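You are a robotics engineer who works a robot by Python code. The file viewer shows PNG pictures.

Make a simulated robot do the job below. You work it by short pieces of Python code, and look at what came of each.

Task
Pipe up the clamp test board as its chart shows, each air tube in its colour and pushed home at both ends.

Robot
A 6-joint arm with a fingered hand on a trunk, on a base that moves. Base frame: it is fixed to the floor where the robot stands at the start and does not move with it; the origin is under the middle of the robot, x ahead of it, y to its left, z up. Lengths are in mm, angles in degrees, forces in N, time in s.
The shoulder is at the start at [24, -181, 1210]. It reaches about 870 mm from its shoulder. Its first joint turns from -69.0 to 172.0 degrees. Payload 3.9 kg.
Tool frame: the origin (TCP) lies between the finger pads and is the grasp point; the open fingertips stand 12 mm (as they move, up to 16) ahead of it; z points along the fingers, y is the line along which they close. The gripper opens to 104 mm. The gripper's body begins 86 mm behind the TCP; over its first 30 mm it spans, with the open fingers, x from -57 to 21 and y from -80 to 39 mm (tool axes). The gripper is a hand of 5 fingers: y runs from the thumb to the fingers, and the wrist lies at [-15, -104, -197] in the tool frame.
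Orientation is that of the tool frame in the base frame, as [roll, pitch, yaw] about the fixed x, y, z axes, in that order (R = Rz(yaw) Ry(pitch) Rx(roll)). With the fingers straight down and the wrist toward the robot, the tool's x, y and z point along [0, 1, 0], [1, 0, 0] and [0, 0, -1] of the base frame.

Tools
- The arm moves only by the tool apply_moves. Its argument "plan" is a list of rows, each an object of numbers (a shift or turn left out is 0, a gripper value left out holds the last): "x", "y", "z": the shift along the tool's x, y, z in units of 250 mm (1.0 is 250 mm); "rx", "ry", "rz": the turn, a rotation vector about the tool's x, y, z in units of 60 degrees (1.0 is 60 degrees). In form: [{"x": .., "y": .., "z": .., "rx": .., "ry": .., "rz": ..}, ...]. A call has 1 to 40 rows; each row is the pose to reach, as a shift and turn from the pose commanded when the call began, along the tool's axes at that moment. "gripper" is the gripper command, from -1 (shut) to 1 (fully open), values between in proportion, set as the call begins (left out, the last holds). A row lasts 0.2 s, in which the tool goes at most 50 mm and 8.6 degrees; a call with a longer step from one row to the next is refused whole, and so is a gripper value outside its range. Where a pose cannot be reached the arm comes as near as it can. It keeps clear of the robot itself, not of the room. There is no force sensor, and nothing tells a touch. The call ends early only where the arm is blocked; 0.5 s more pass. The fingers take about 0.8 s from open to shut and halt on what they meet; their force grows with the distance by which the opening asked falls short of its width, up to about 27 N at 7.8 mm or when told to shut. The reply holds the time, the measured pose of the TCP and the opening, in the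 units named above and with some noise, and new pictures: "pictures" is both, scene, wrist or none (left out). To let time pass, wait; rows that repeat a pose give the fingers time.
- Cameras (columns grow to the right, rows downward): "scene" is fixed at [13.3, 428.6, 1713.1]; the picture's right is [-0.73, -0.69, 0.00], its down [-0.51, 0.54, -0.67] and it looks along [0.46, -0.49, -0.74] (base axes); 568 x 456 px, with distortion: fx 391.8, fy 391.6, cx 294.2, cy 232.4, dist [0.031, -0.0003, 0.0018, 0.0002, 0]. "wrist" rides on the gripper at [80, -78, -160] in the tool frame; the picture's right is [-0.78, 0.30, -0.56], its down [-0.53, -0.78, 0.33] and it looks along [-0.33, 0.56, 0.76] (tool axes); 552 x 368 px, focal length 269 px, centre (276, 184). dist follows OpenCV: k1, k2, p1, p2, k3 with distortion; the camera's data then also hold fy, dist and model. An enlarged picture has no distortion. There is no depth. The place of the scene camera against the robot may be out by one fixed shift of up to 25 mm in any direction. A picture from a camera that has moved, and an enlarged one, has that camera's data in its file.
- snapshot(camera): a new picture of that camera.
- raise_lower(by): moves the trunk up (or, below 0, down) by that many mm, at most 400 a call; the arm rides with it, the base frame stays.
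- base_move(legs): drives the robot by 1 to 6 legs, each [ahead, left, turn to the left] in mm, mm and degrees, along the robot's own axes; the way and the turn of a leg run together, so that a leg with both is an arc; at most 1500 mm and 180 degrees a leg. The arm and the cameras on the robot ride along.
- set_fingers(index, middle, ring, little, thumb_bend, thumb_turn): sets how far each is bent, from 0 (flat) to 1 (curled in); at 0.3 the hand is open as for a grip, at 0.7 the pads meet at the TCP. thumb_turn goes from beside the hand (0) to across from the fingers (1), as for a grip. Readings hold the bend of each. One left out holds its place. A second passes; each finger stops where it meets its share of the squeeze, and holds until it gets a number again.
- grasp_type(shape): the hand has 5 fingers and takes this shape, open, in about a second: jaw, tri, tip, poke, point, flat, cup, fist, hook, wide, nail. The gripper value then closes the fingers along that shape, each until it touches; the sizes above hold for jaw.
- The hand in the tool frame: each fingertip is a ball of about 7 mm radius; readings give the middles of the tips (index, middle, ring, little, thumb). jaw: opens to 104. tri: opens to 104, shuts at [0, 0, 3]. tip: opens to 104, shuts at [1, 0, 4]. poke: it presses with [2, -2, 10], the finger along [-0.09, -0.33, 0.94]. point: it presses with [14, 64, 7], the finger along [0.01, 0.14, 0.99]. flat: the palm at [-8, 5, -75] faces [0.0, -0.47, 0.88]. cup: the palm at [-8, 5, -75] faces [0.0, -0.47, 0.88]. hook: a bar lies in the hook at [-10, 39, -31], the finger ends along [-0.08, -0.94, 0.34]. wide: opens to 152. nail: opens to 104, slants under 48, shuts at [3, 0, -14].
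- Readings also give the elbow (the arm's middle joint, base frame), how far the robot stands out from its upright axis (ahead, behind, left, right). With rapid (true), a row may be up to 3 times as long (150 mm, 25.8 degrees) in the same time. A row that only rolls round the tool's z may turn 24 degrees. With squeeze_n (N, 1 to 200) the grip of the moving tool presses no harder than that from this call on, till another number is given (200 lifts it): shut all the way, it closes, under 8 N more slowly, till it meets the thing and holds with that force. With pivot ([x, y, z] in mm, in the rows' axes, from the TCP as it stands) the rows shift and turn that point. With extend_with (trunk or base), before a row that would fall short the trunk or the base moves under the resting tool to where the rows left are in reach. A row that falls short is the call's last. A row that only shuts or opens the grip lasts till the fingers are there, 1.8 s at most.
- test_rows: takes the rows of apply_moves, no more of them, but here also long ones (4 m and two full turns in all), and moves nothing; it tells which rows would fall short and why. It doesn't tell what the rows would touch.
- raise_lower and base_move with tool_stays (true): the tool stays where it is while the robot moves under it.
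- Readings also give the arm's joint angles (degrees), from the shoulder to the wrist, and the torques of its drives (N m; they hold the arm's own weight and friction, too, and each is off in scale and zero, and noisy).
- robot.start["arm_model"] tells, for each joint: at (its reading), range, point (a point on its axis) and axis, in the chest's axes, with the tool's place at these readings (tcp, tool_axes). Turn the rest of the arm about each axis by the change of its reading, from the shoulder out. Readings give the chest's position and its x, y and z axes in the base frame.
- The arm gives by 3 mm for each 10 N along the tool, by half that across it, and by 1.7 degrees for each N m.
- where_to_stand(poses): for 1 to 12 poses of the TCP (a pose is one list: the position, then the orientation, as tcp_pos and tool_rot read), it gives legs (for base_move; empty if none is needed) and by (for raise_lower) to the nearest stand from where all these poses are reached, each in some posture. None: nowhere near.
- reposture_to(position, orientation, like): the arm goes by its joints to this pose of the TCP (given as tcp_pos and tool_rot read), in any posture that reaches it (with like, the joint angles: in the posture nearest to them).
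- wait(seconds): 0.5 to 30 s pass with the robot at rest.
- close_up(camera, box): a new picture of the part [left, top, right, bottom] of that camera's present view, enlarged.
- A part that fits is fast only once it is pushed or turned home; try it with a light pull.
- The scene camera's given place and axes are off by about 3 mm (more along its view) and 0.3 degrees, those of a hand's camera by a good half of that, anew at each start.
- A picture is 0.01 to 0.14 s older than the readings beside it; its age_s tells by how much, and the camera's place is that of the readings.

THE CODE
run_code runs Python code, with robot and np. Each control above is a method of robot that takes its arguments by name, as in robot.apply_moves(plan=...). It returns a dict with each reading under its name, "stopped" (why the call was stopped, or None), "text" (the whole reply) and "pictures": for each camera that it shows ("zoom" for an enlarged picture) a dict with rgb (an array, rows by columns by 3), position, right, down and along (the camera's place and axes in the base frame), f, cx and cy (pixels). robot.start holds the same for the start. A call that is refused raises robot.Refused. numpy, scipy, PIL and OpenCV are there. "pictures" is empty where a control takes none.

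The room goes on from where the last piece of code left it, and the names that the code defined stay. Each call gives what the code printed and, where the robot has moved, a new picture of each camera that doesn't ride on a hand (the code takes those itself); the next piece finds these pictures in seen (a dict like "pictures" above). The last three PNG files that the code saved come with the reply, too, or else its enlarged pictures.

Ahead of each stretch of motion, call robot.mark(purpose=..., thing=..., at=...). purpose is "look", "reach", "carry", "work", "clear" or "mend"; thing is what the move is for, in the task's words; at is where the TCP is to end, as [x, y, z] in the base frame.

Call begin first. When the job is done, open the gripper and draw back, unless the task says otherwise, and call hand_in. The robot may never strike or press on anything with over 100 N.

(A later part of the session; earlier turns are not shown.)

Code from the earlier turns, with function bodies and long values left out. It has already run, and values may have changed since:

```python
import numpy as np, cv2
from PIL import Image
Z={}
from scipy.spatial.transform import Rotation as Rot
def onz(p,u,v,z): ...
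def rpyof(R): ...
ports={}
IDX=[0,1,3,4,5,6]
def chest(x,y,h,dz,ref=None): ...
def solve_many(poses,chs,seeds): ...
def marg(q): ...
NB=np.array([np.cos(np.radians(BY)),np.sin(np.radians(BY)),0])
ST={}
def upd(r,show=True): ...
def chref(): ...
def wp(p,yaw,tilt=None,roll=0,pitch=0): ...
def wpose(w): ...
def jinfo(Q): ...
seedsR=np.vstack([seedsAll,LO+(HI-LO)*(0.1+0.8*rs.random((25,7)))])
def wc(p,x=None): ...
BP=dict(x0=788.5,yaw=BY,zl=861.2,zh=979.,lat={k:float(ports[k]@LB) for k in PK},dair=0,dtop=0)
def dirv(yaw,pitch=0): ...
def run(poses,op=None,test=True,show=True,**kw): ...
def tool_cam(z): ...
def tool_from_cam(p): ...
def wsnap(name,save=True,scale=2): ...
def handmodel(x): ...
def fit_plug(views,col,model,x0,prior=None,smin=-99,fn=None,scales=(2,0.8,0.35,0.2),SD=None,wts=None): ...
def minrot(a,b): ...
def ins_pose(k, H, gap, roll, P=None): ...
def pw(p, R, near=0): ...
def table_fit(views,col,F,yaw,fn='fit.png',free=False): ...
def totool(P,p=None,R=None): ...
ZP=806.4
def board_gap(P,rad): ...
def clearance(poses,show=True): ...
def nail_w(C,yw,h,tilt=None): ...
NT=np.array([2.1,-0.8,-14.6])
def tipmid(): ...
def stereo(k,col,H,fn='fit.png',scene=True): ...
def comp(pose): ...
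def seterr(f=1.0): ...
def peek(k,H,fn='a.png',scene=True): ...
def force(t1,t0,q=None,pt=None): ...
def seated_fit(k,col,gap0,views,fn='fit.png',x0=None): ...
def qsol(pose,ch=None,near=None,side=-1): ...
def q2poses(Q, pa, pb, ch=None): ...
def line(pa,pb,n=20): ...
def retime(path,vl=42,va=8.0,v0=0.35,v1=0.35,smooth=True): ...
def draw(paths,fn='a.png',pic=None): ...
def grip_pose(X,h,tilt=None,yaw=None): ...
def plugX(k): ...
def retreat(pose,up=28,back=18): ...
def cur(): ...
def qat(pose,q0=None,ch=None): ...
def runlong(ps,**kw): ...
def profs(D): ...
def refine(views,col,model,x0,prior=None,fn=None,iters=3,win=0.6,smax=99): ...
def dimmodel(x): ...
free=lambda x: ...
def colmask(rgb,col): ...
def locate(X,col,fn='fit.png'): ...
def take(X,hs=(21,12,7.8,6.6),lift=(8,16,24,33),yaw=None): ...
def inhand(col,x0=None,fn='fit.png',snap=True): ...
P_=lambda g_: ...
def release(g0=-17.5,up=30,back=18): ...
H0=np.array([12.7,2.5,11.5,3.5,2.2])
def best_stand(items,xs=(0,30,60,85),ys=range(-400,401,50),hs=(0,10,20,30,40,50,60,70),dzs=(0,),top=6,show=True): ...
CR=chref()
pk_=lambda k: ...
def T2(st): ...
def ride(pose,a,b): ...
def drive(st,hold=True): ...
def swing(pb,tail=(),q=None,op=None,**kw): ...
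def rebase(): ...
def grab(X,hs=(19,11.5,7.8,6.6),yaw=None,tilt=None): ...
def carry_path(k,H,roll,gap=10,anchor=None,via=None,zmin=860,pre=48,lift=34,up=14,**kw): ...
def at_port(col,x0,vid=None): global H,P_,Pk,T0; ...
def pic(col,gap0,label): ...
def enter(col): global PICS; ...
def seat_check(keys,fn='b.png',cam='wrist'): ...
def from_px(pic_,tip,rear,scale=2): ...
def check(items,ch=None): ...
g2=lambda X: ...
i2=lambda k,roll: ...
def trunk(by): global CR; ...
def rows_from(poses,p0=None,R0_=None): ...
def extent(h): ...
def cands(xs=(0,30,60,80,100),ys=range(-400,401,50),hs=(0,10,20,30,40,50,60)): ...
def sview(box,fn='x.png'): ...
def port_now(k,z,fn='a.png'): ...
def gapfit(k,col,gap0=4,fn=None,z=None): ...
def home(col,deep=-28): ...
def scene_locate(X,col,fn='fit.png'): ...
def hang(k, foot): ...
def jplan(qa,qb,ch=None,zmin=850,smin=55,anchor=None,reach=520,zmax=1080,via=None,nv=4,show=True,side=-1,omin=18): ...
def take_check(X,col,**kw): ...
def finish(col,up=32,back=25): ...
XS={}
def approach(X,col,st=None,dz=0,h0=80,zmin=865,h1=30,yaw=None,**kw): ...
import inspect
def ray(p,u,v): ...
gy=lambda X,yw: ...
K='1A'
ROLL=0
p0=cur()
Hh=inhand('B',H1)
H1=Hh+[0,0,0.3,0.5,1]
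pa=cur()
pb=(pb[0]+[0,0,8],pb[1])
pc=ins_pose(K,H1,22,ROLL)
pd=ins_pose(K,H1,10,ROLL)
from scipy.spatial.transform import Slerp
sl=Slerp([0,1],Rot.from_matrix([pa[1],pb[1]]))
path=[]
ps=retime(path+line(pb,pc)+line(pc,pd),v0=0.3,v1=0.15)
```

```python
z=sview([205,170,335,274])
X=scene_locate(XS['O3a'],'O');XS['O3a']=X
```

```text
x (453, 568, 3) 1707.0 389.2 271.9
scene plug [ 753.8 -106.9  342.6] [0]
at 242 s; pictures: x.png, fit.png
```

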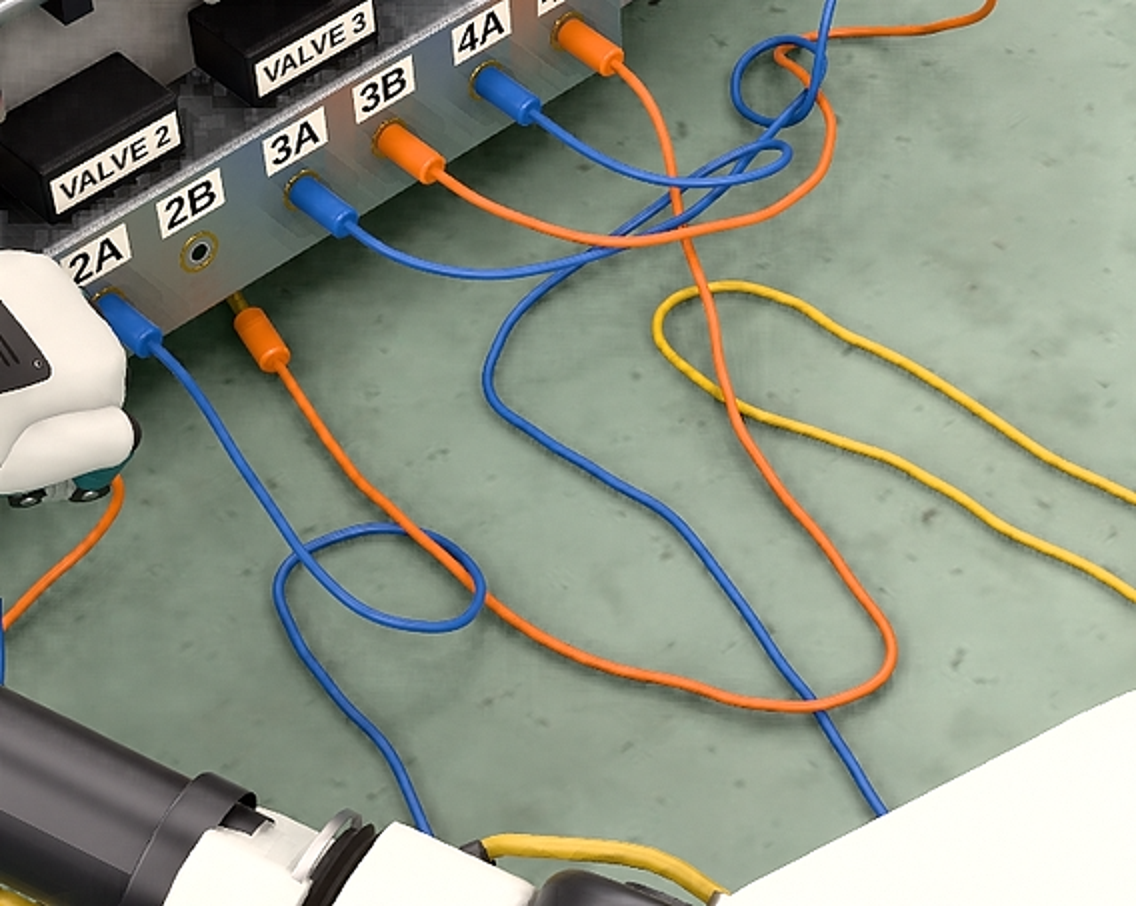

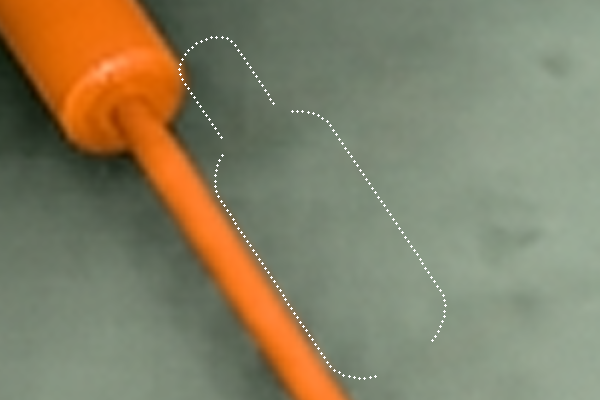

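```python
zs=z
Xa=from_px(zs,(230,296),(277,362));print(Xa)
X=scene_locate(Xa,'O');XS['O3a']=X
print(BP, X[:3]@NB, ports['2B']@NB)
for yw in (X[3]-360,-10,0,10):
    for gb in (0,5,9):
        Xg=X.copy();Xg[:3]-=gb*dirv(X[3]);print(round(yw),gb,end=' ');clearance([grip_pose(Xg,h,yaw=yw) for h in (6.6,30,60)])
z=sview([215,190,265,230],fn='a.png')
```

```text
[ 793.  -109.1  806.4  344.3    0. ]
scene plug [ 793.6 -109.8  342.4] [142]
{'x0': np.float64(793.8157652817056), 'yaw': np.float64(-2.373610430921264), 'zl': np.float64(855.0605062767951), 'zh': np.float64(974.8591460398236), 'lat': {'AIR': np.float64(282.03071266705444), 'C1push': np.float64(294.01934764412294), 'C1pull': np.float64(230.1698690805379), 'P': np.float64(122.37128432240637), '1A': np.float64(73.4418583257384), '1B': np.float64(31.514848437545833), '2A': np.float64(-16.4190712544548), '2B': np.float64(-58.30543646872289), '3A': np.float64(-106.26902660627339), '3B': np.float64(-148.2391879696583), '4A': np.float64(-196.17318827465473), '4B': np.float64(-238.13587410628782), 'C2push': np.float64(94.47338014522249), 'C2pull': np.float64(30.58651119613186), 'C3push': np.float64(-105.23370424810406), 'C3pull': np.float64(-169.2094220042327), 'C4push': np.float64(-305.0584624094521), 'C4pull': np.float64(-368.9773884104953)}, 'dair': np.float64(0.0255275383267579), 'dtop': np.float64(-0.10005099610774008)} 797.4747065052721 793.8157652817056
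-18 0 clear board/table {'cam': (-24, 160), 'stalk': (15, 149), 'body': (21, 26), 'thumbbase': (3, 30), 'knuck': (30, 14), 'wrist': (30, 98), 'little': (58, -1), 'ring': (44, -1), 'mid': (32, 5)}
-18 5 clear board/table {'cam': (-19, 160), 'stalk': (20, 149), 'body': (26, 26), 'thumbbase': (8, 30), 'knuck': (35, 14), 'wrist': (35, 98), 'little': (63, -1), 'ring': (49, -1), 'mid': (37, 5)}
-18 9 clear board/table {'cam': (-15, 160), 'stalk': (24, 149), 'body': (30, 26), 'thumbbase': (12, 30), 'knuck': (39, 14), 'wrist': (39, 98), 'little': (67, -1), 'ring': (53, -1), 'mid': (41, 5)}
-10 0 clear board/table {'cam': (-13, 160), 'stalk': (28, 149), 'body': (25, 26), 'thumbbase': (10, 30), 'knuck': (27, 14), 'wrist': (47, 98), 'little': (58, -1), 'ring': (41, -1), 'mid': (27, 5)}
-10 5 clear board/table {'cam': (-8, 160), 'stalk': (32, 149), 'body': (30, 26), 'thumbbase': (15, 30), 'knuck': (32, 14), 'wrist': (51, 98), 'little': (63, -1), 'ring': (46, -1), 'mid': (32, 5)}
-10 9 clear board/table {'cam': (-4, 160), 'stalk': (36, 149), 'body': (34, 26), 'thumbbase': (19, 30), 'knuck': (36, 14), 'wrist': (55, 98), 'little': (66, -1), 'ring': (50, -1), 'mid': (36, 5)}
0 0 clear board/table {'cam': (2, 160), 'stalk': (43, 149), 'body': (29, 26), 'thumbbase': (19, 30), 'knuck': (22, 14), 'wrist': (65, 98), 'little': (55, -1), 'ring': (37, -1), 'mid': (21, 5)}
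0 5 clear board/table {'cam': (7, 160), 'stalk': (48, 149), 'body': (34, 26), 'thumbbase': (24, 30), 'knuck': (27, 14), 'wrist': (70, 98), 'little': (60, -1), 'ring': (41, -1), 'mid': (26, 5)}
0 9 clear board/table {'cam': (11, 160), 'stalk': (52, 149), 'body': (38, 26), 'thumbbase': (28, 30), 'knuck': (31, 14), 'wrist': (74, 98), 'little': (64, -1), 'ring': (45, -1), 'mid': (29, 5)}
10 0 clear board/table {'cam': (16, 160), 'stalk': (58, 149), 'body': (31, 26), 'thumbbase': (27, 30), 'knuck': (16, 14), 'wrist': (81, 98), 'little': (52, -1), 'ring': (31, -1), 'mid': (14, 5)}
10 5 clear board/table {'cam': (21, 160), 'stalk': (63, 149), 'body': (36, 26), 'thumbbase': (32, 30), 'knuck': (21, 14), 'wrist': (86, 98), 'little': (56, -1), 'ring': (36, -1), 'mid': (18, 5)}
10 9 clear board/table {'cam': (25, 160), 'stalk': (67, 149), 'body': (40, 26), 'thumbbase': (36, 30), 'knuck': (25, 14), 'wrist': (90, 98), 'little': (60, -1), 'ring': (39, -1), 'mid': (22, 5)}
x (453, 568, 3) 4436.2 897.1 480.7
at 242 s; pictures: fit.png, a.png
```

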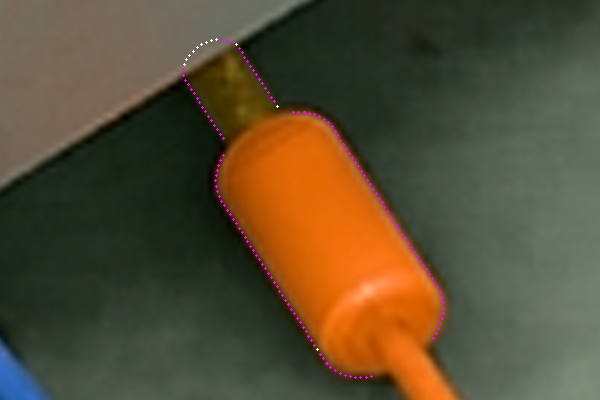

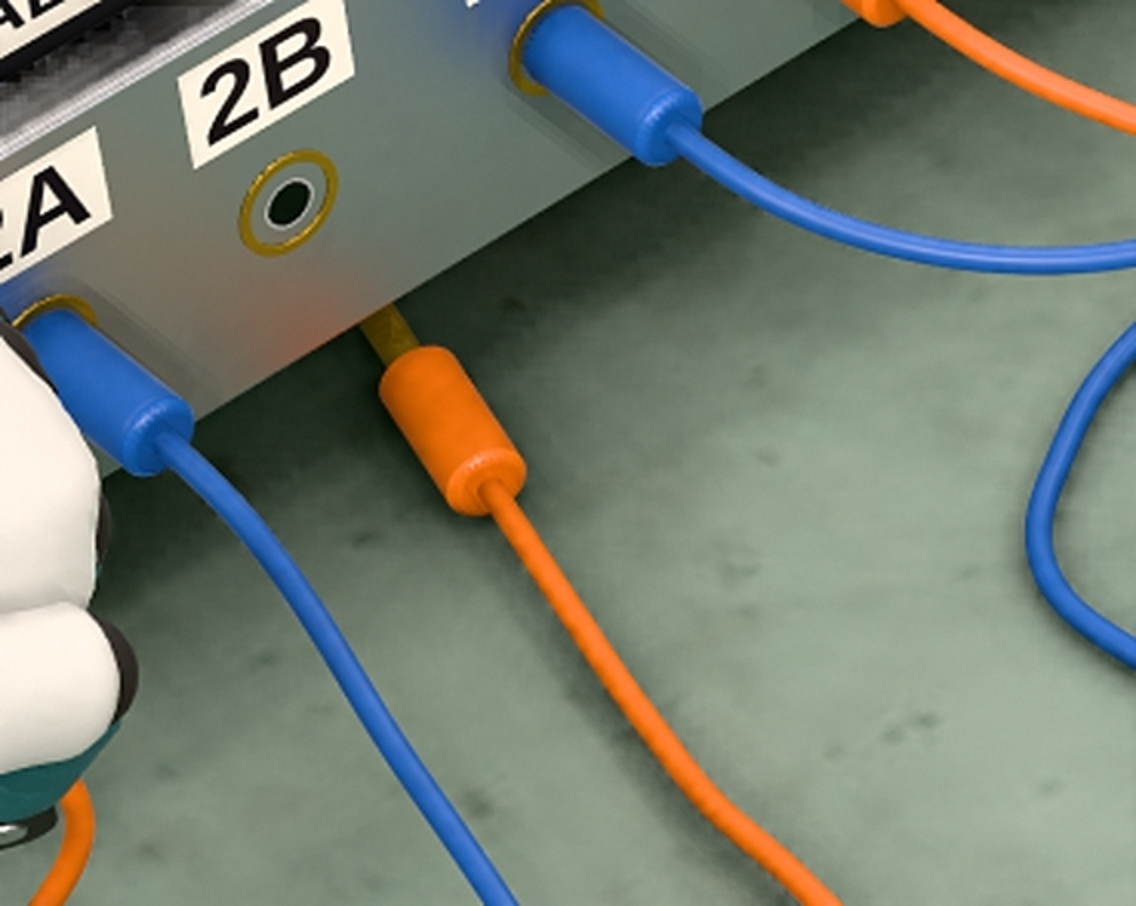

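```python
def px2(p,uv,zz=802): return onz(p,(uv[0]+.5)/2-.5,(uv[1]+.5)/2-.5,zz)
O3px=[(283,370),(320,430),(360,485),(410,530),(480,592),(540,638),(600,665),(680,683),(750,705),(810,705),(860,692),(890,665),(880,620),(830,555),(770,480),(735,420),(715,350),(700,280)]
O3=np.array([px2(zs,uv) for uv in O3px]);print(np.round(O3[:,:2]).tolist())
B3px=[(490,380),(510,420),(590,470),(670,520),(740,600),(810,700),(880,810)]
B3=np.array([px2(zs,uv) for uv in B3px]);print(np.round(B3[:,:2]).tolist())
print([np.round(px2(zs,uv)[:2]).tolist() for uv in [(280,590),(380,528),(480,580),(430,630),(330,700),(425,825)]])
print('yellow',[np.round(px2(zs,uv)[:2]).tolist() for uv in [(660,325),(745,410),(900,465),(1000,525),(1130,595)]])
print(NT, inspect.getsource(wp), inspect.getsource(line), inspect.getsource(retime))
z=sview([110,230,250,345],fn='a.png');zs2=z
```

```text
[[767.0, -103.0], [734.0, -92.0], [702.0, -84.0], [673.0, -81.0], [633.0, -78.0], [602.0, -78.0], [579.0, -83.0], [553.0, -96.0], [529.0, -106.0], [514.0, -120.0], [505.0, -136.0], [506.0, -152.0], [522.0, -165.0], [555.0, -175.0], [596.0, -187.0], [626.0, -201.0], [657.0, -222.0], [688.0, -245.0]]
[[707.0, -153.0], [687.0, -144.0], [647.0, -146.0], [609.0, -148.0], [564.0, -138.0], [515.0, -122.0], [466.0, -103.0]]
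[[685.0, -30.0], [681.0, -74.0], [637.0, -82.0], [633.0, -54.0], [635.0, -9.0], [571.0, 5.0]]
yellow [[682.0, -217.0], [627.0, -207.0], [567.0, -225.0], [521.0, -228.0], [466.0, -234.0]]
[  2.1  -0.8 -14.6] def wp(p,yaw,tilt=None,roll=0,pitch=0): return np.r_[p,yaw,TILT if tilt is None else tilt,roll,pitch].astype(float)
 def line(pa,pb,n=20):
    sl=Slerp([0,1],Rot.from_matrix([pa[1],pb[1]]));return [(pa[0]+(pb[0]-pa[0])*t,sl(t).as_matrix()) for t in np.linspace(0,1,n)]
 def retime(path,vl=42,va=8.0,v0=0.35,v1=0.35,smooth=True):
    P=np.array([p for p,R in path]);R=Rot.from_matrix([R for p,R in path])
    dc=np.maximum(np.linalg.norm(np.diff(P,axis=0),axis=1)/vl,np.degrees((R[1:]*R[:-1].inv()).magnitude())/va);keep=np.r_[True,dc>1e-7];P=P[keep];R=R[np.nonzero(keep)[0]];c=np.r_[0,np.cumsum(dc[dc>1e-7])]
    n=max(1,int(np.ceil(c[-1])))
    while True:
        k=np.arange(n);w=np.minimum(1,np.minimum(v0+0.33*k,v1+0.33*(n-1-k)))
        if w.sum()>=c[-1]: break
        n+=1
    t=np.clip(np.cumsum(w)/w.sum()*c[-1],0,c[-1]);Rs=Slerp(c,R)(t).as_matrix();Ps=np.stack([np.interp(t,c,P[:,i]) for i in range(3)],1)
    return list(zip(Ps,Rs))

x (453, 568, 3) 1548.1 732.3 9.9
at 242 s; pictures: a.png
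```

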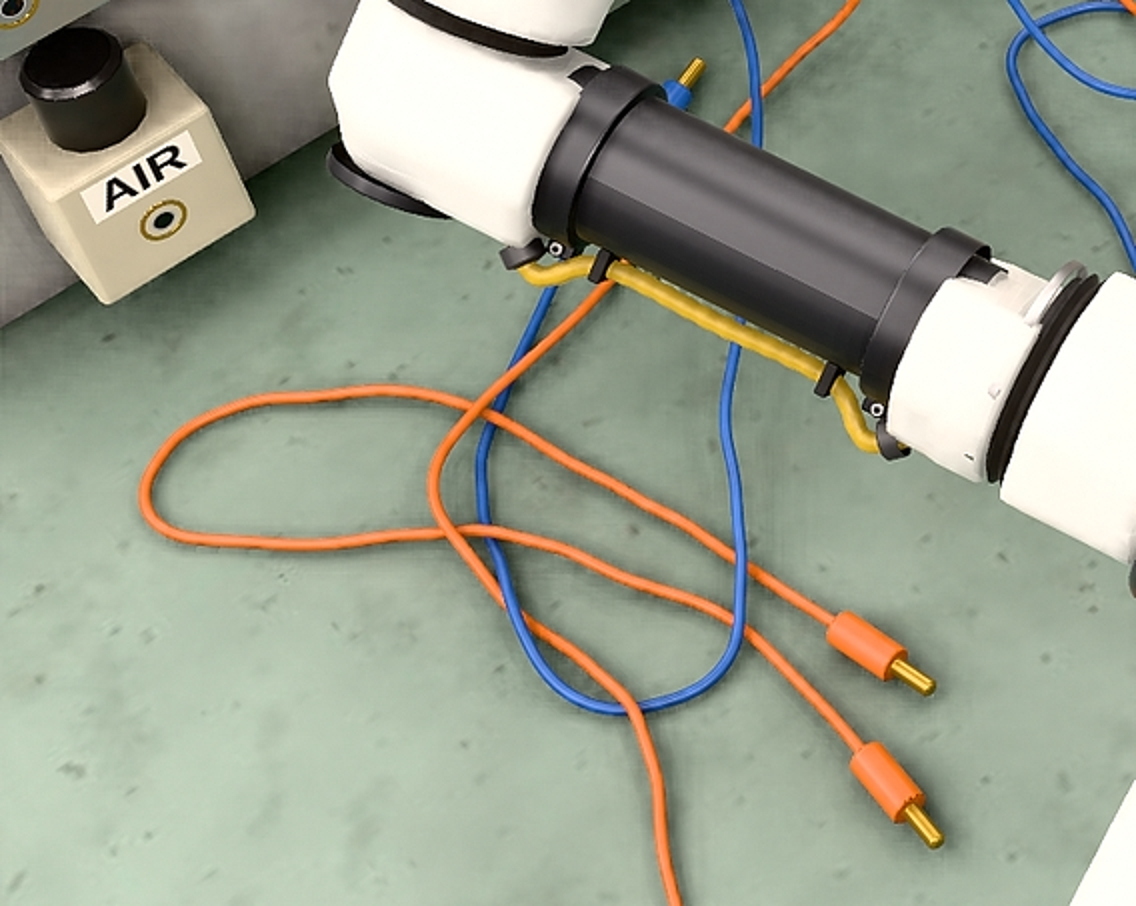

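```python
hook=lambda xy,h,yw,tilt=24:wpose(nail_w(np.array(xy,float),yw,h,tilt))
A=np.array([514.,-160.]);B=A+78*dirv(222)[:2]
for yw in (-45,-30,-15):
    check([('A%d'%yw,hook(A,8,yw)),('A60',hook(A,60,yw)),('B',hook(B,8,yw)),('B60',hook(B,60,yw))])
Xn=np.array([730,-91,ZP,345,0.]);check([('pick',grip_pose(Xn,7)),('pick50',grip_pose(Xn,50))]+[('C2pull',p) for p in i2('C2pull',15)])
clearance([grip_pose(Xn,h) for h in (7,30,60)])
```

```text
A-45 None
A60 None
B None
B60 None
A-30 None
A60 None
B None
B60 None
A-15 None
A60 None
B None
B60 None
pick (array([ 18,  41,  64,  -7, -82, 134]), 'marg 33 sv 0.30')
pick50 (array([ 17,  45,  71,  -3, -88, 133]), 'marg 27 sv 0.31')
C2pull (array([ 44,  42,  67,   4, -97, 113]), 'marg 18 sv 0.29')
C2pull (array([  21,   56,   95,   24, -105,  131]), 'marg 10 sv 0.20')
clear board/table {'cam': (44, 161), 'stalk': (84, 149), 'body': (87, 26), 'thumbbase': (70, 30), 'knuck': (94, 14), 'wrist': (101, 98), 'little': (123, 0), 'ring': (108, 0), 'mid': (95, 5)}
at 242 s; pictures: none, as the robot has not moved
```

```python
def scan(poses,ch=None):
    q,e=solve_many(poses,[ch or ST['ch']],np.vstack([[ST['q']],seedsR[:14]]))
    for j in range(len(poses)):
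        o={tuple(np.round(qq[IDX]/4).astype(int)):qq for qq,ee in zip(q[0,j],e[0,j]) if ee<2e-3}
        print('   ',[(np.round(qq[IDX]).astype(int).tolist(),round(float(marg(qq))),round(float(-jinfo(qq)[0]),2)) for qq in o.values()][:3])
for yw in (-45,-15,0,20,45,70,100,135):
    print(yw);scan([hook(A,8,yw),hook(B,8,yw)])
print(robot.start['arm_model'])
```

```text
-45
    []
    []
-15
    []
    []
0
    []
    []
20
    []
    []
45
    []
    []
70
    []
    []
100
    []
    []
135
    [([-9, 74, 33, 135, -84, -77], 29, 0.07)]
    []
{'at': [46.64, 100.44, 0.0, 91.47, 100.44, -96.26, 1.31], 'range': [[-66.0, 170.0], [-23.0, 147.0], [0.0, 0.0], [2.0, 144.0], [-164.0, 164.0], [-115.0, 115.0], [-172.0, 172.0]], 'point': [[40.0, -106.2, 1.5], [39.9, -175.9, 1.9], [26.8, -273.5, 14.6], [16.8, -501.1, 66.2], [80.2, -527.7, 140.8], [223.4, -583.6, 291.3], [258.9, -583.9, 249.2]], 'axis': [[-0.0002, -1.0, 0.0044], [-0.6866, -0.0031, -0.7271], [0.0, 0.0, 0.0], [-0.715, 0.1844, 0.6744], [0.6897, 0.0283, 0.7235], [0.0171, -0.9996, 0.0228], [0.6444, -0.0065, -0.7647]], 'slides': [False, False, False, False, False, False, False], 'tcp': [338.4, -570.2, 99.9], 'tool_axes': [[0.0005, 1.0, -0.0081], [0.9985, 0.0, 0.0544], [0.0544, -0.0081, -0.9985]]}
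at 242 s; pictures: none, as the robot has not moved
```

```python
b=ST['base']
for dz in (0,75,145):
    for yw in (-45,-15,20):
        print(dz,yw,end='');scan([hook(A,8,yw,30)],chest(*b,dz,CR))
for yw in (-45,-30):
    print(yw);_=best_stand([hook(A,8,yw,28),hook(B,8,yw,28),hook(A,45,yw,28),grip_pose(Xn,7),grip_pose(Xn,40)]+i2('C2pull',15),xs=(-100,-50,0,35,70),ys=range(-200,351,50),hs=(-20,-10,0,10,20,30,40),dzs=(0,50,100,145),top=5)
```

```text
0 -45    [([-36, 89, 83, -123, 81, 2], 30, -0.07), ([-49, 100, 82, -112, 71, 8], 17, 0.07)]
0 -15    []
0 20    []
75 -45    [([-16, 64, 75, -150, 90, -11], 14, -0.32)]
75 -15    [([-40, 78, 87, -151, 65, -8], 13, -0.22)]
75 20    []
145 -45    [([-6, 38, 66, 2, -86, 170], 2, 0.31)]
145 -15    [([-24, 42, 78, -4, -66, 163], 9, 0.36)]
145 20    [([-40, 49, 73, -23, -31, 166], 6, 0.28)]
-45
(70, 200, 0, 50) [15 13 10 15 17 13 10] [[20, -2, 75, -46, -100, 140], [10, 6, 88, -39, -102, 138], [21, -2, 81, -47, -105, 135]]
(35, 300, 10, 50) [15 15  9 10 17 16 21] [[17, 22, 73, -22, -100, 145], [4, 32, 84, -11, -100, 149], [17, 24, 79, -21, -106, 142]]
(70, 200, 10, 100) [15 14  9 15 22 23 21] [[12, 8, 75, -34, -100, 151], [0, 16, 87, -26, -101, 152], [12, 9, 82, -34, -106, 147]]
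(70, 150, 10, 100) [14 13  8 14 21 18 15] [[13, 1, 74, -40, -101, 152], [2, 8, 87, -34, -102, 151], [13, 2, 81, -41, -107, 147]]
(35, 250, 20, 100) [14  8  8 12 19 23 19] [[7, 25, 75, -15, -101, 158], [-8, 34, 86, -4, -100, 164], [6, 27, 83, -13, -107, 156]]
-30
(70, 200, 10, 100) [24 24 18 15 22 23 21] [[5, 9, 83, -36, -91, 140], [-7, 17, 93, -27, -91, 143], [5, 10, 90, -35, -97, 136]]
(70, 150, 10, 100) [23 23 18 14 21 18 15] [[7, 2, 82, -43, -92, 140], [-5, 9, 94, -36, -92, 141], [7, 2, 89, -43, -97, 135]]
(35, 350, 10, 0) [19 21 14 16 20 15 17] [[8, 35, 87, -10, -96, 134], [-11, 51, 96, 6, -91, 148], [8, 38, 92, -7, -101, 133]]
(35, 200, 20, 100) [20 18 13 13 20 23 18] [[2, 19, 84, -24, -95, 148], [-13, 28, 94, -14, -95, 154], [1, 22, 91, -22, -102, 146]]
(35, 250, 10, 50) [20 20 14 13 19 17 19] [[10, 17, 84, -28, -95, 135], [-3, 28, 95, -17, -95, 140], [11, 19, 90, -27, -101, 132]]
at 242 s; pictures: none, as the robot has not moved
```

```python
XS['O2b']=scene_locate(from_px(zs2,(932,690),(835,622)),'O',fn='a.png')
XS['O2a']=scene_locate(from_px(zs2,(938,845),(862,752)),'O',fn='b.png')
print('B1',[np.round(px2(zs2,uv)[:2]).tolist() for uv in [(550,290),(490,420),(485,520),(510,600),(560,690),(620,712),(690,695),(738,640),(738,550),(728,420),(740,320)]])
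print('O1',[np.round(px2(zs2,uv)[:2]).tolist() for uv in [(605,287),(520,370),(435,470),(445,530),(510,605),(600,675),(640,720),(665,830)]])
print('O2',[np.round(px2(zs2,uv)[:2]).tolist() for uv in [(740,565),(485,412),(380,390),(240,402),(145,490),(200,541),(440,530),(740,622)]])
z=sview([150,350,250,430],fn='x.png')
```

```text
scene plug [509.3 173.2 188.7] [154]
scene plug [465.7 203.4 174.5] [159]
B1 [[724.0, 158.0], [691.0, 207.0], [658.0, 232.0], [625.0, 245.0], [585.0, 253.0], [564.0, 245.0], [552.0, 225.0], [557.0, 202.0], [585.0, 180.0], [631.0, 149.0], [662.0, 119.0]]
O1 [[710.0, 144.0], [702.0, 187.0], [688.0, 232.0], [664.0, 244.0], [624.0, 246.0], [580.0, 241.0], [557.0, 242.0], [519.0, 260.0]]
O2 [[580.0, 183.0], [696.0, 206.0], [731.0, 226.0], [762.0, 263.0], [753.0, 305.0], [721.0, 303.0], [666.0, 245.0], [562.0, 197.0]]
x (453, 568, 3) 2239.9 818.2 -666.1
at 242 s; pictures: a.png, b.png, x.png
```

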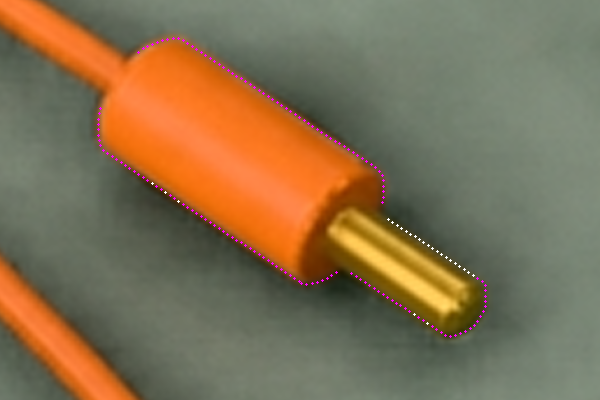

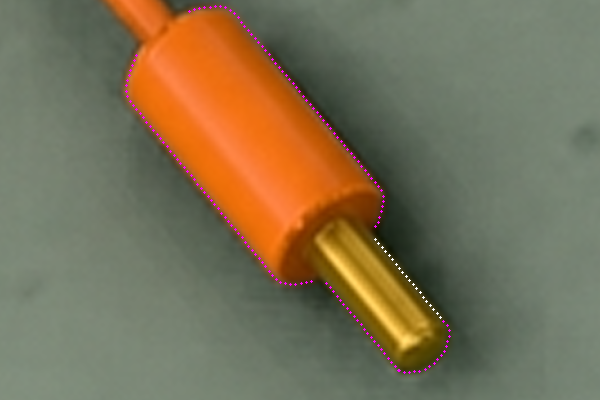

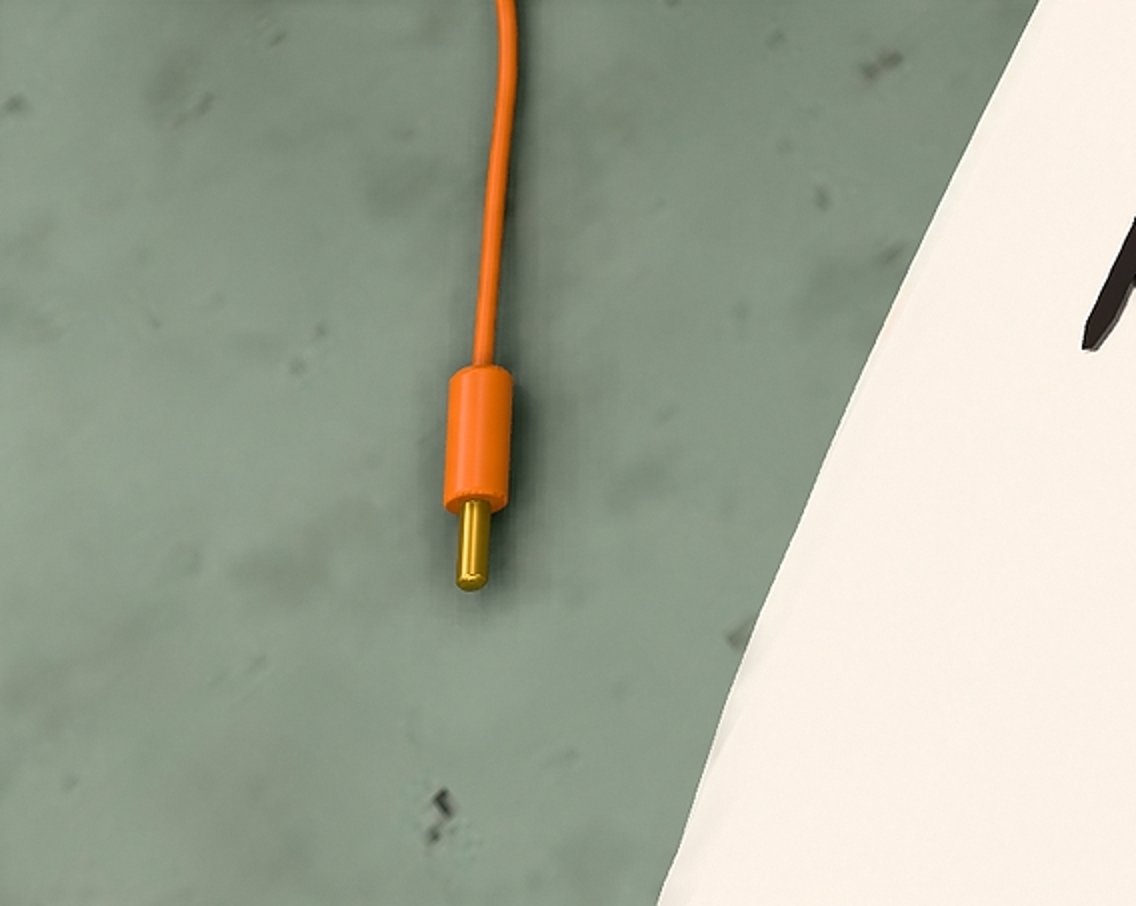

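```python
XS['O1a']=scene_locate(from_px(z,(471,588),(482,368)),'O',fn='a.png')
items={'pick':[grip_pose(Xn,7),grip_pose(Xn,40)],'C2pull':i2('C2pull',15),'O2b':g2(XS['O2b']),'2B':i2('2B',12),'O1a':g2(XS['O1a']),'C3pull':i2('C3pull',15)}
for yw in (-40,-25,-10,135): items['h%d'%yw]=[hook(A,8,yw,28),hook(B,8,yw,28)]
allp=[p for v in items.values() for p in v]
sts_,S=best_stand(allp,xs=(0,35,70),ys=range(-100,301,50),hs=(10,20,30,40,50),dzs=(50,100,145),show=False)
Sg=S.reshape(len(sts_),-1,2).min(-1);nm=list(items);print(nm)
hk=Sg[:,6:].max(1)
for lab,tot in (('hook+O3a',np.minimum(hk,Sg[:,:2].min(1))),('+O2b',np.minimum(hk,Sg[:,:4].min(1))),('all',np.minimum(hk,Sg[:,:6].min(1))),('O2b,O1a',Sg[:,2:6].min(1))):
    print(lab)
    for i in np.argsort(-tot)[:5]: print('  ',sts_[i],np.round(Sg[i]).astype(int))
```

```text
scene plug [401.  348.7 140.4] [171]
['pick', 'C2pull', 'O2b', '2B', 'O1a', 'C3pull', 'h-40', 'h-25', 'h-10', 'h135']
hook+O3a
   (70, 200, 10, 100) [15 21  0  8 -9 20 17 27 35 19]
   (70, 150, 10, 50) [21 15 -9 19 -9 16  8 18 27 21]
   (70, 200, 10, 50) [24 15 -9 18 -9 19  9 19 29 20]
   (70, 150, 10, 100) [14 15  4  9 -9 23 16 25 27 24]
   (35, 50, 20, 50) [17 14  7 13 -9 11  1 12 22 15]
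+O2b
   (35, 50, 30, 100) [17 13 12 16 -9 14  2 12 22 12]
   (35, 50, 40, 145) [14 12 11 16  9 16 -9  2 10  5]
   (0, 50, 40, 100) [14 11 10 12 12 16 -9  3 11 -9]
   (35, 0, 30, 50) [22  9  9 20 -9  4 -9  4 15 -9]
   (0, 200, 40, 100) [17 15 13 10 31 -9 -9 -9  0  9]
all
   (0, 50, 40, 100) [14 11 10 12 12 16 -9  3 11 -9]
   (35, 50, 40, 145) [14 12 11 16  9 16 -9  2 10  5]
   (35, 150, 30, 145) [10 18  8  7 11 21  0  8 14 17]
   (35, 150, 30, 100) [21 11  7 18  9 18 -9  7 12 13]
   (35, 200, 30, 100) [21 12  6 16 17 12 -9  0  3 14]
O2b,O1a
   (0, 50, 40, 100) [14 11 10 12 12 16 -9  3 11 -9]
   (35, 50, 40, 145) [14 12 11 16  9 16 -9  2 10  5]
   (0, 50, 40, 50) [21  4  9 19 10  9 -9 -9  8 -9]
   (35, 150, 30, 145) [10 18  8  7 11 21  0  8 14 17]
   (35, 150, 30, 100) [21 11  7 18  9 18 -9  7 12 13]
at 242 s; pictures: a.png
```

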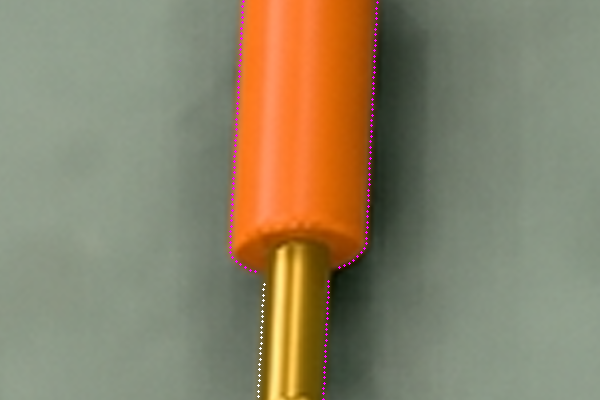

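```python
YH=-12
A=np.array([527.,-150.])-14.5*dirv(YH+90)[:2];B=A+78*dirv(216)[:2];print(A,B)
items={'pick':[grip_pose(Xn,7),grip_pose(Xn,40)],'C2pull':i2('C2pull',15),'O2b':g2(XS['O2b']),'2B':i2('2B',12),'O1a':g2(XS['O1a']),'C3pull':i2('C3pull',15),'hook':[hook(A,8,YH,25),hook(B,8,YH,25)],'hookup':[hook(A,60,YH,25),hook(B,50,YH,25)]}
allp=[p for v in items.values() for p in v]
sts_,S=best_stand(allp,xs=(0,15,30,42),ys=range(25,201,25),hs=(28,32,36,40),dzs=(90,115,140),show=False)
Sg=S.reshape(len(sts_),-1,2).min(-1);print(list(items));tot=Sg.min(1)
for i in np.argsort(-tot)[:8]: print('  ',sts_[i],np.round(Sg[i]).astype(int))
clearance([hook(A,8,YH,25)])
```

```text
[ 524.  -164.2] [ 460.9 -210. ]
['pick', 'C2pull', 'O2b', '2B', 'O1a', 'C3pull', 'hook', 'hookup']
   (30, 100, 36, 140) [14 14 12 14 11 18 12 11]
   (42, 175, 28, 140) [13 18 10 10 11 20 17 14]
   (30, 50, 40, 140) [14 12 10 16  9 16 12 11]
   (42, 100, 36, 140) [18 13 15 18  9 15 12 10]
   (42, 150, 32, 140) [16 15 12 14 12 18 13  9]
   (30, 150, 32, 140) [12 17 11  9 13 20 13 10]
   (15, 75, 36, 115) [14 13 10 12  9 21 16 11]
   (15, 100, 36, 115) [15 13 13 13 12 17 12  9]
clear board/table {'cam': (220, 162), 'stalk': (261, 153), 'body': (269, 32), 'thumbbase': (254, 34), 'knuck': (275, 19), 'wrist': (280, 108), 'little': (308, 5), 'ring': (292, 4), 'mid': (278, 8)}
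at 242 s; pictures: none, as the robot has not moved
```

```python
st=(28,110,35)
robot.mark(purpose='reach',thing='bend of the orange air tube from port 4B',at=hook(A,8,YH,25)[0].tolist())
pre=ride(hook(A,75,YH,25),st,ST['base']);print(pre[0],rpyof(pre[1]))
chn=chest(*ST['base'],135,CR);check([('now',cur()),('pre',pre)],chn)
def trunk_stay(by):
    global CR
    r=upd(robot.raise_lower(by=by,tool_stays=True));wsnap('wh',save=False);rebase();CR=chref();print(CR[0],r['trunk travel left (down, up)'],r['stopped']);return r
assert qsol(pre,chn) is not None and marg(qsol(pre,chn))>4
r=trunk_stay(135);assert not r['stopped']
runlong(swing(pre,zmin=862),op=13)
r=drive(st);assert not r['stopped']
run(retime(line(cur(),hook(A,30,YH,25)),v0=.5,v1=.5))
wsnap('w');print(ST['p']-ST['cp']);rebase()
z=sview([205,170,335,300])
```

```text
[504.1   2.1 860.9] [180.  -25.  -17.2]
now (array([ 31,  25,  48, -23, -71, 127]), 'marg 44 sv 0.28')
pre (array([ -16,   30,  105,  -11, -102,  151]), 'marg 13 sv 0.41')
t 244.7 stop None tcp [758.1, 39.2, 878.3] [-180.0, -27.5, -2.2] open 22.9 idx [1.7, 19.2, -14.1] thumb [3.2, -18.8, -15.3] 
  q [31.5, 23.8, 0.0, 43.2, -25.7, -69.2, 127.5] base [31.2, 322.1, 29.8] chest [3.8, 300.1, 1338.0]
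[ -34.7   -5.5 1338. ] [-441.0, 16.0] None
jplan cost 11 marg 14 sv 0.23 tubes 315 TCP [[759, 40, 877], [715, 30, 877], [666, 22, 878], [615, 14, 879], [560, 7, 876]]
9
clear board/table {'cam': (58, 229), 'stalk': (82, 220), 'body': (66, 99), 'thumbbase': (55, 101), 'knuck': (64, 86), 'wrist': (98, 175), 'little': (98, 72), 'ring': (80, 71), 'mid': (64, 75)}
t 247.6 stop None tcp [504.7   4.2 860.8] err [ 0.6  2.1 -0.1] [-0.1 -0.2 -0.1] open 12.8 [2.6, 14.5, -13.3] [2.2, -14.8, -15.1] q [ -15   27  102  -15 -102  148]
clear board/table {'cam': (224, 229), 'stalk': (263, 220), 'body': (269, 99), 'thumbbase': (254, 101), 'knuck': (275, 86), 'wrist': (281, 175), 'little': (308, 72), 'ring': (292, 71), 'mid': (278, 75)}
leg [-116.4 -177.4] 5.199999999999999
t 250.4 stop None tcp [525.2, -167.1, 859.7] [-179.8, -25.2, -12.2] open 12.8 idx [2.6, 14.5, -13.3] thumb [2.2, -14.8, -15.1] 
  q [-15.2, 27.2, 0.0, 101.7, -14.5, -101.9, 148.2] base [21.8, 106.9, 34.4] chest [-0.5, 84.2, 1335.5]
ridden aim - measured [-6.9 -7.9  0.8]
t 251.4 stop None tcp [ 528.3 -166.3  814.6] err [ 0.3 -0.4 -1.3] [-0.3  0.3  0.2] open 12.8 [2.6, 14.5, -13.3] [2.2, -14.8, -15.1] q [-13  23  92 -18 -94 148]
[-0.5 -0.1 -0.3]
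x (453, 568, 3) 1366.5 368.2 217.7
at 251 s; pictures: scene, w.png, x.png
```

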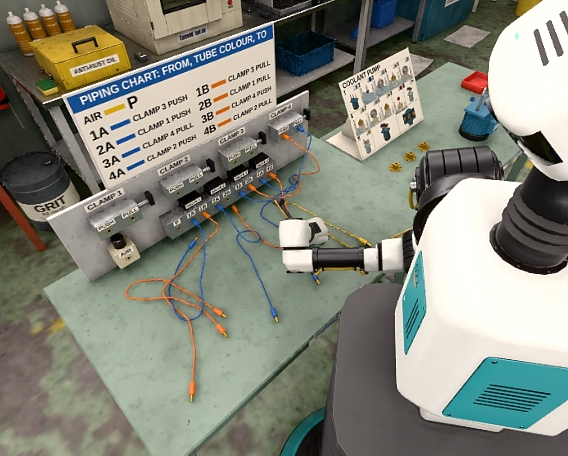

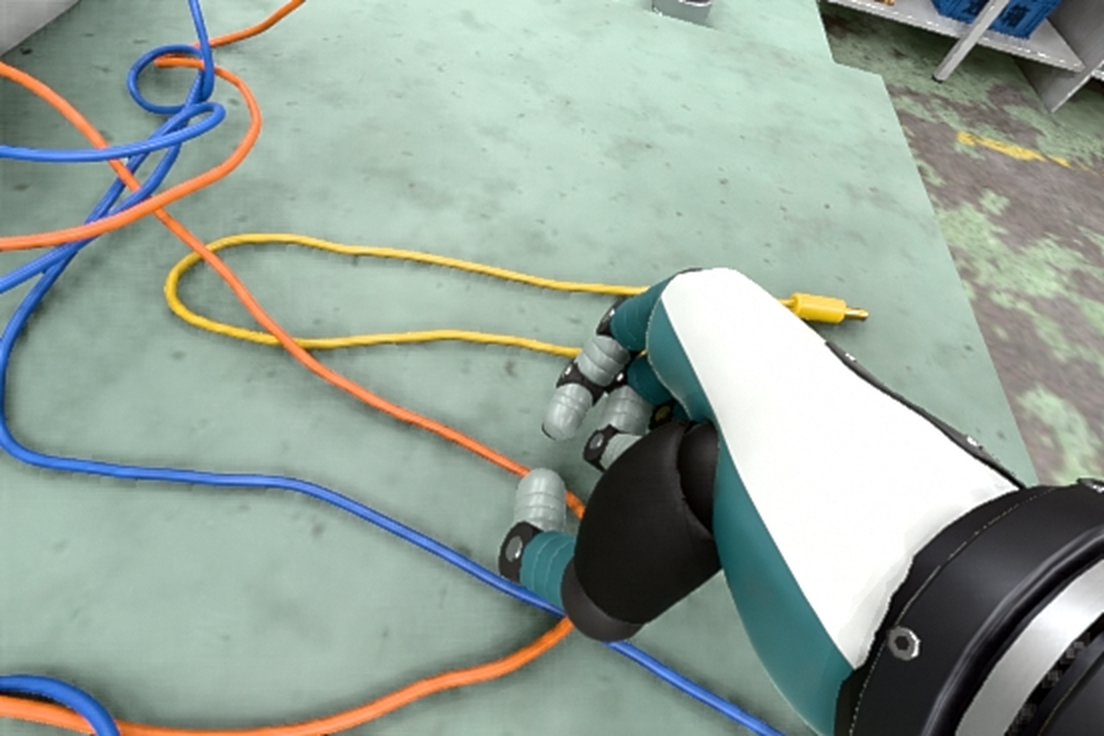

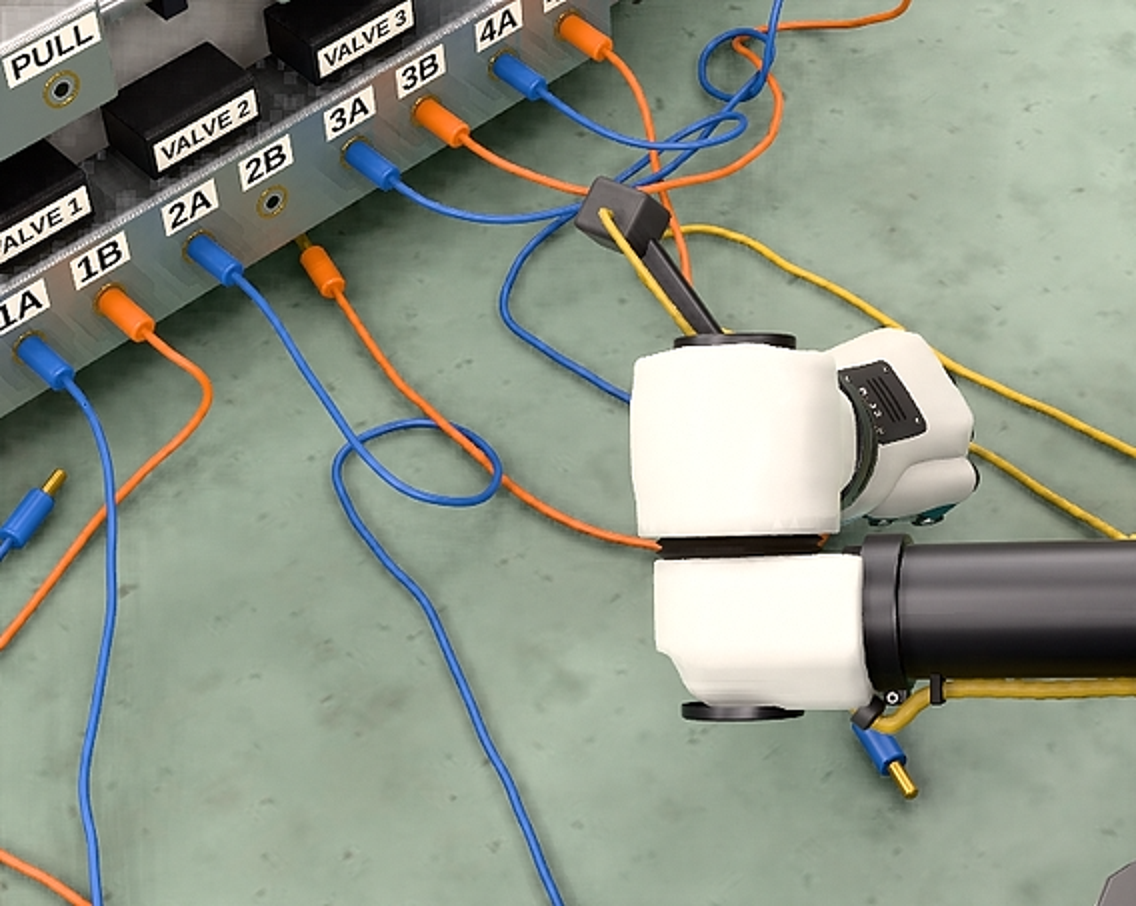

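```python
w=wc(Z['w'])
print('O3',[np.round(px2(w,uv)[:2],1).tolist() for uv in [(330,375),(450,435),(490,453),(525,472),(577,508),(567,627),(510,662)]])
print('B3',[np.round(px2(w,uv)[:2],1).tolist() for uv in [(400,527),(495,581),(555,612),(650,660)]])
p,R=hook(A,8,YH,25);print([np.round(p+R@np.array(ST['r']['fingertips'][i]),1) for i in range(5)])
```

```text
O3 [[613.1, -195.9], [561.8, -179.0], [545.3, -174.3], [530.8, -168.9], [509.4, -158.0], [509.8, -116.8], [527.5, -104.4]]
B3 [[571.7, -141.2], [536.1, -128.0], [514.4, -120.9], [480.8, -110.2]]
[array([ 521.8, -179.4,  807. ]), array([ 501.8, -156.5,  833.4]), array([ 484.4, -149.2,  832.7]), array([ 472.3, -146.3,  835.2]), array([ 526.8, -150.5,  808.5])]
at 251 s; pictures: none, as the robot has not moved
```

```python
A2=A+[0,-2];B2_=A2+72*dirv(215)[:2]
robot.mark(purpose='work',thing='draw the orange air tube back so its plug comes out from under the valve block',at=hook(B2_,8,YH,25)[0].tolist())
ps=[hook(A2,h,YH,25) for h in (19,11.5,8.2)]+[hook(A2+(B2_-A2)*t,7.9,YH,25) for t in (.06,.18,.34,.52,.70,.85,.95,1)]
T0=ST['r']['joint torques'];r=run(ps);print(force(r['joint torques'],T0))
wsnap('w');z=sview([205,170,335,300])
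```

```text
t 254.0 stop None tcp [ 470.6 -208.3  794.8] err [1.6 0.9 1. ] [ 0.2 -0.3  0.2] open 13.6 [2.6, 14.5, -13.3] [3.5, -15.1, -14.9] q [-26  26  98 -16 -89 156]
[-8.   1.2 -1.1]
x (453, 568, 3) 1366.5 368.2 217.7
at 254 s; pictures: scene, w.png, x.png
```

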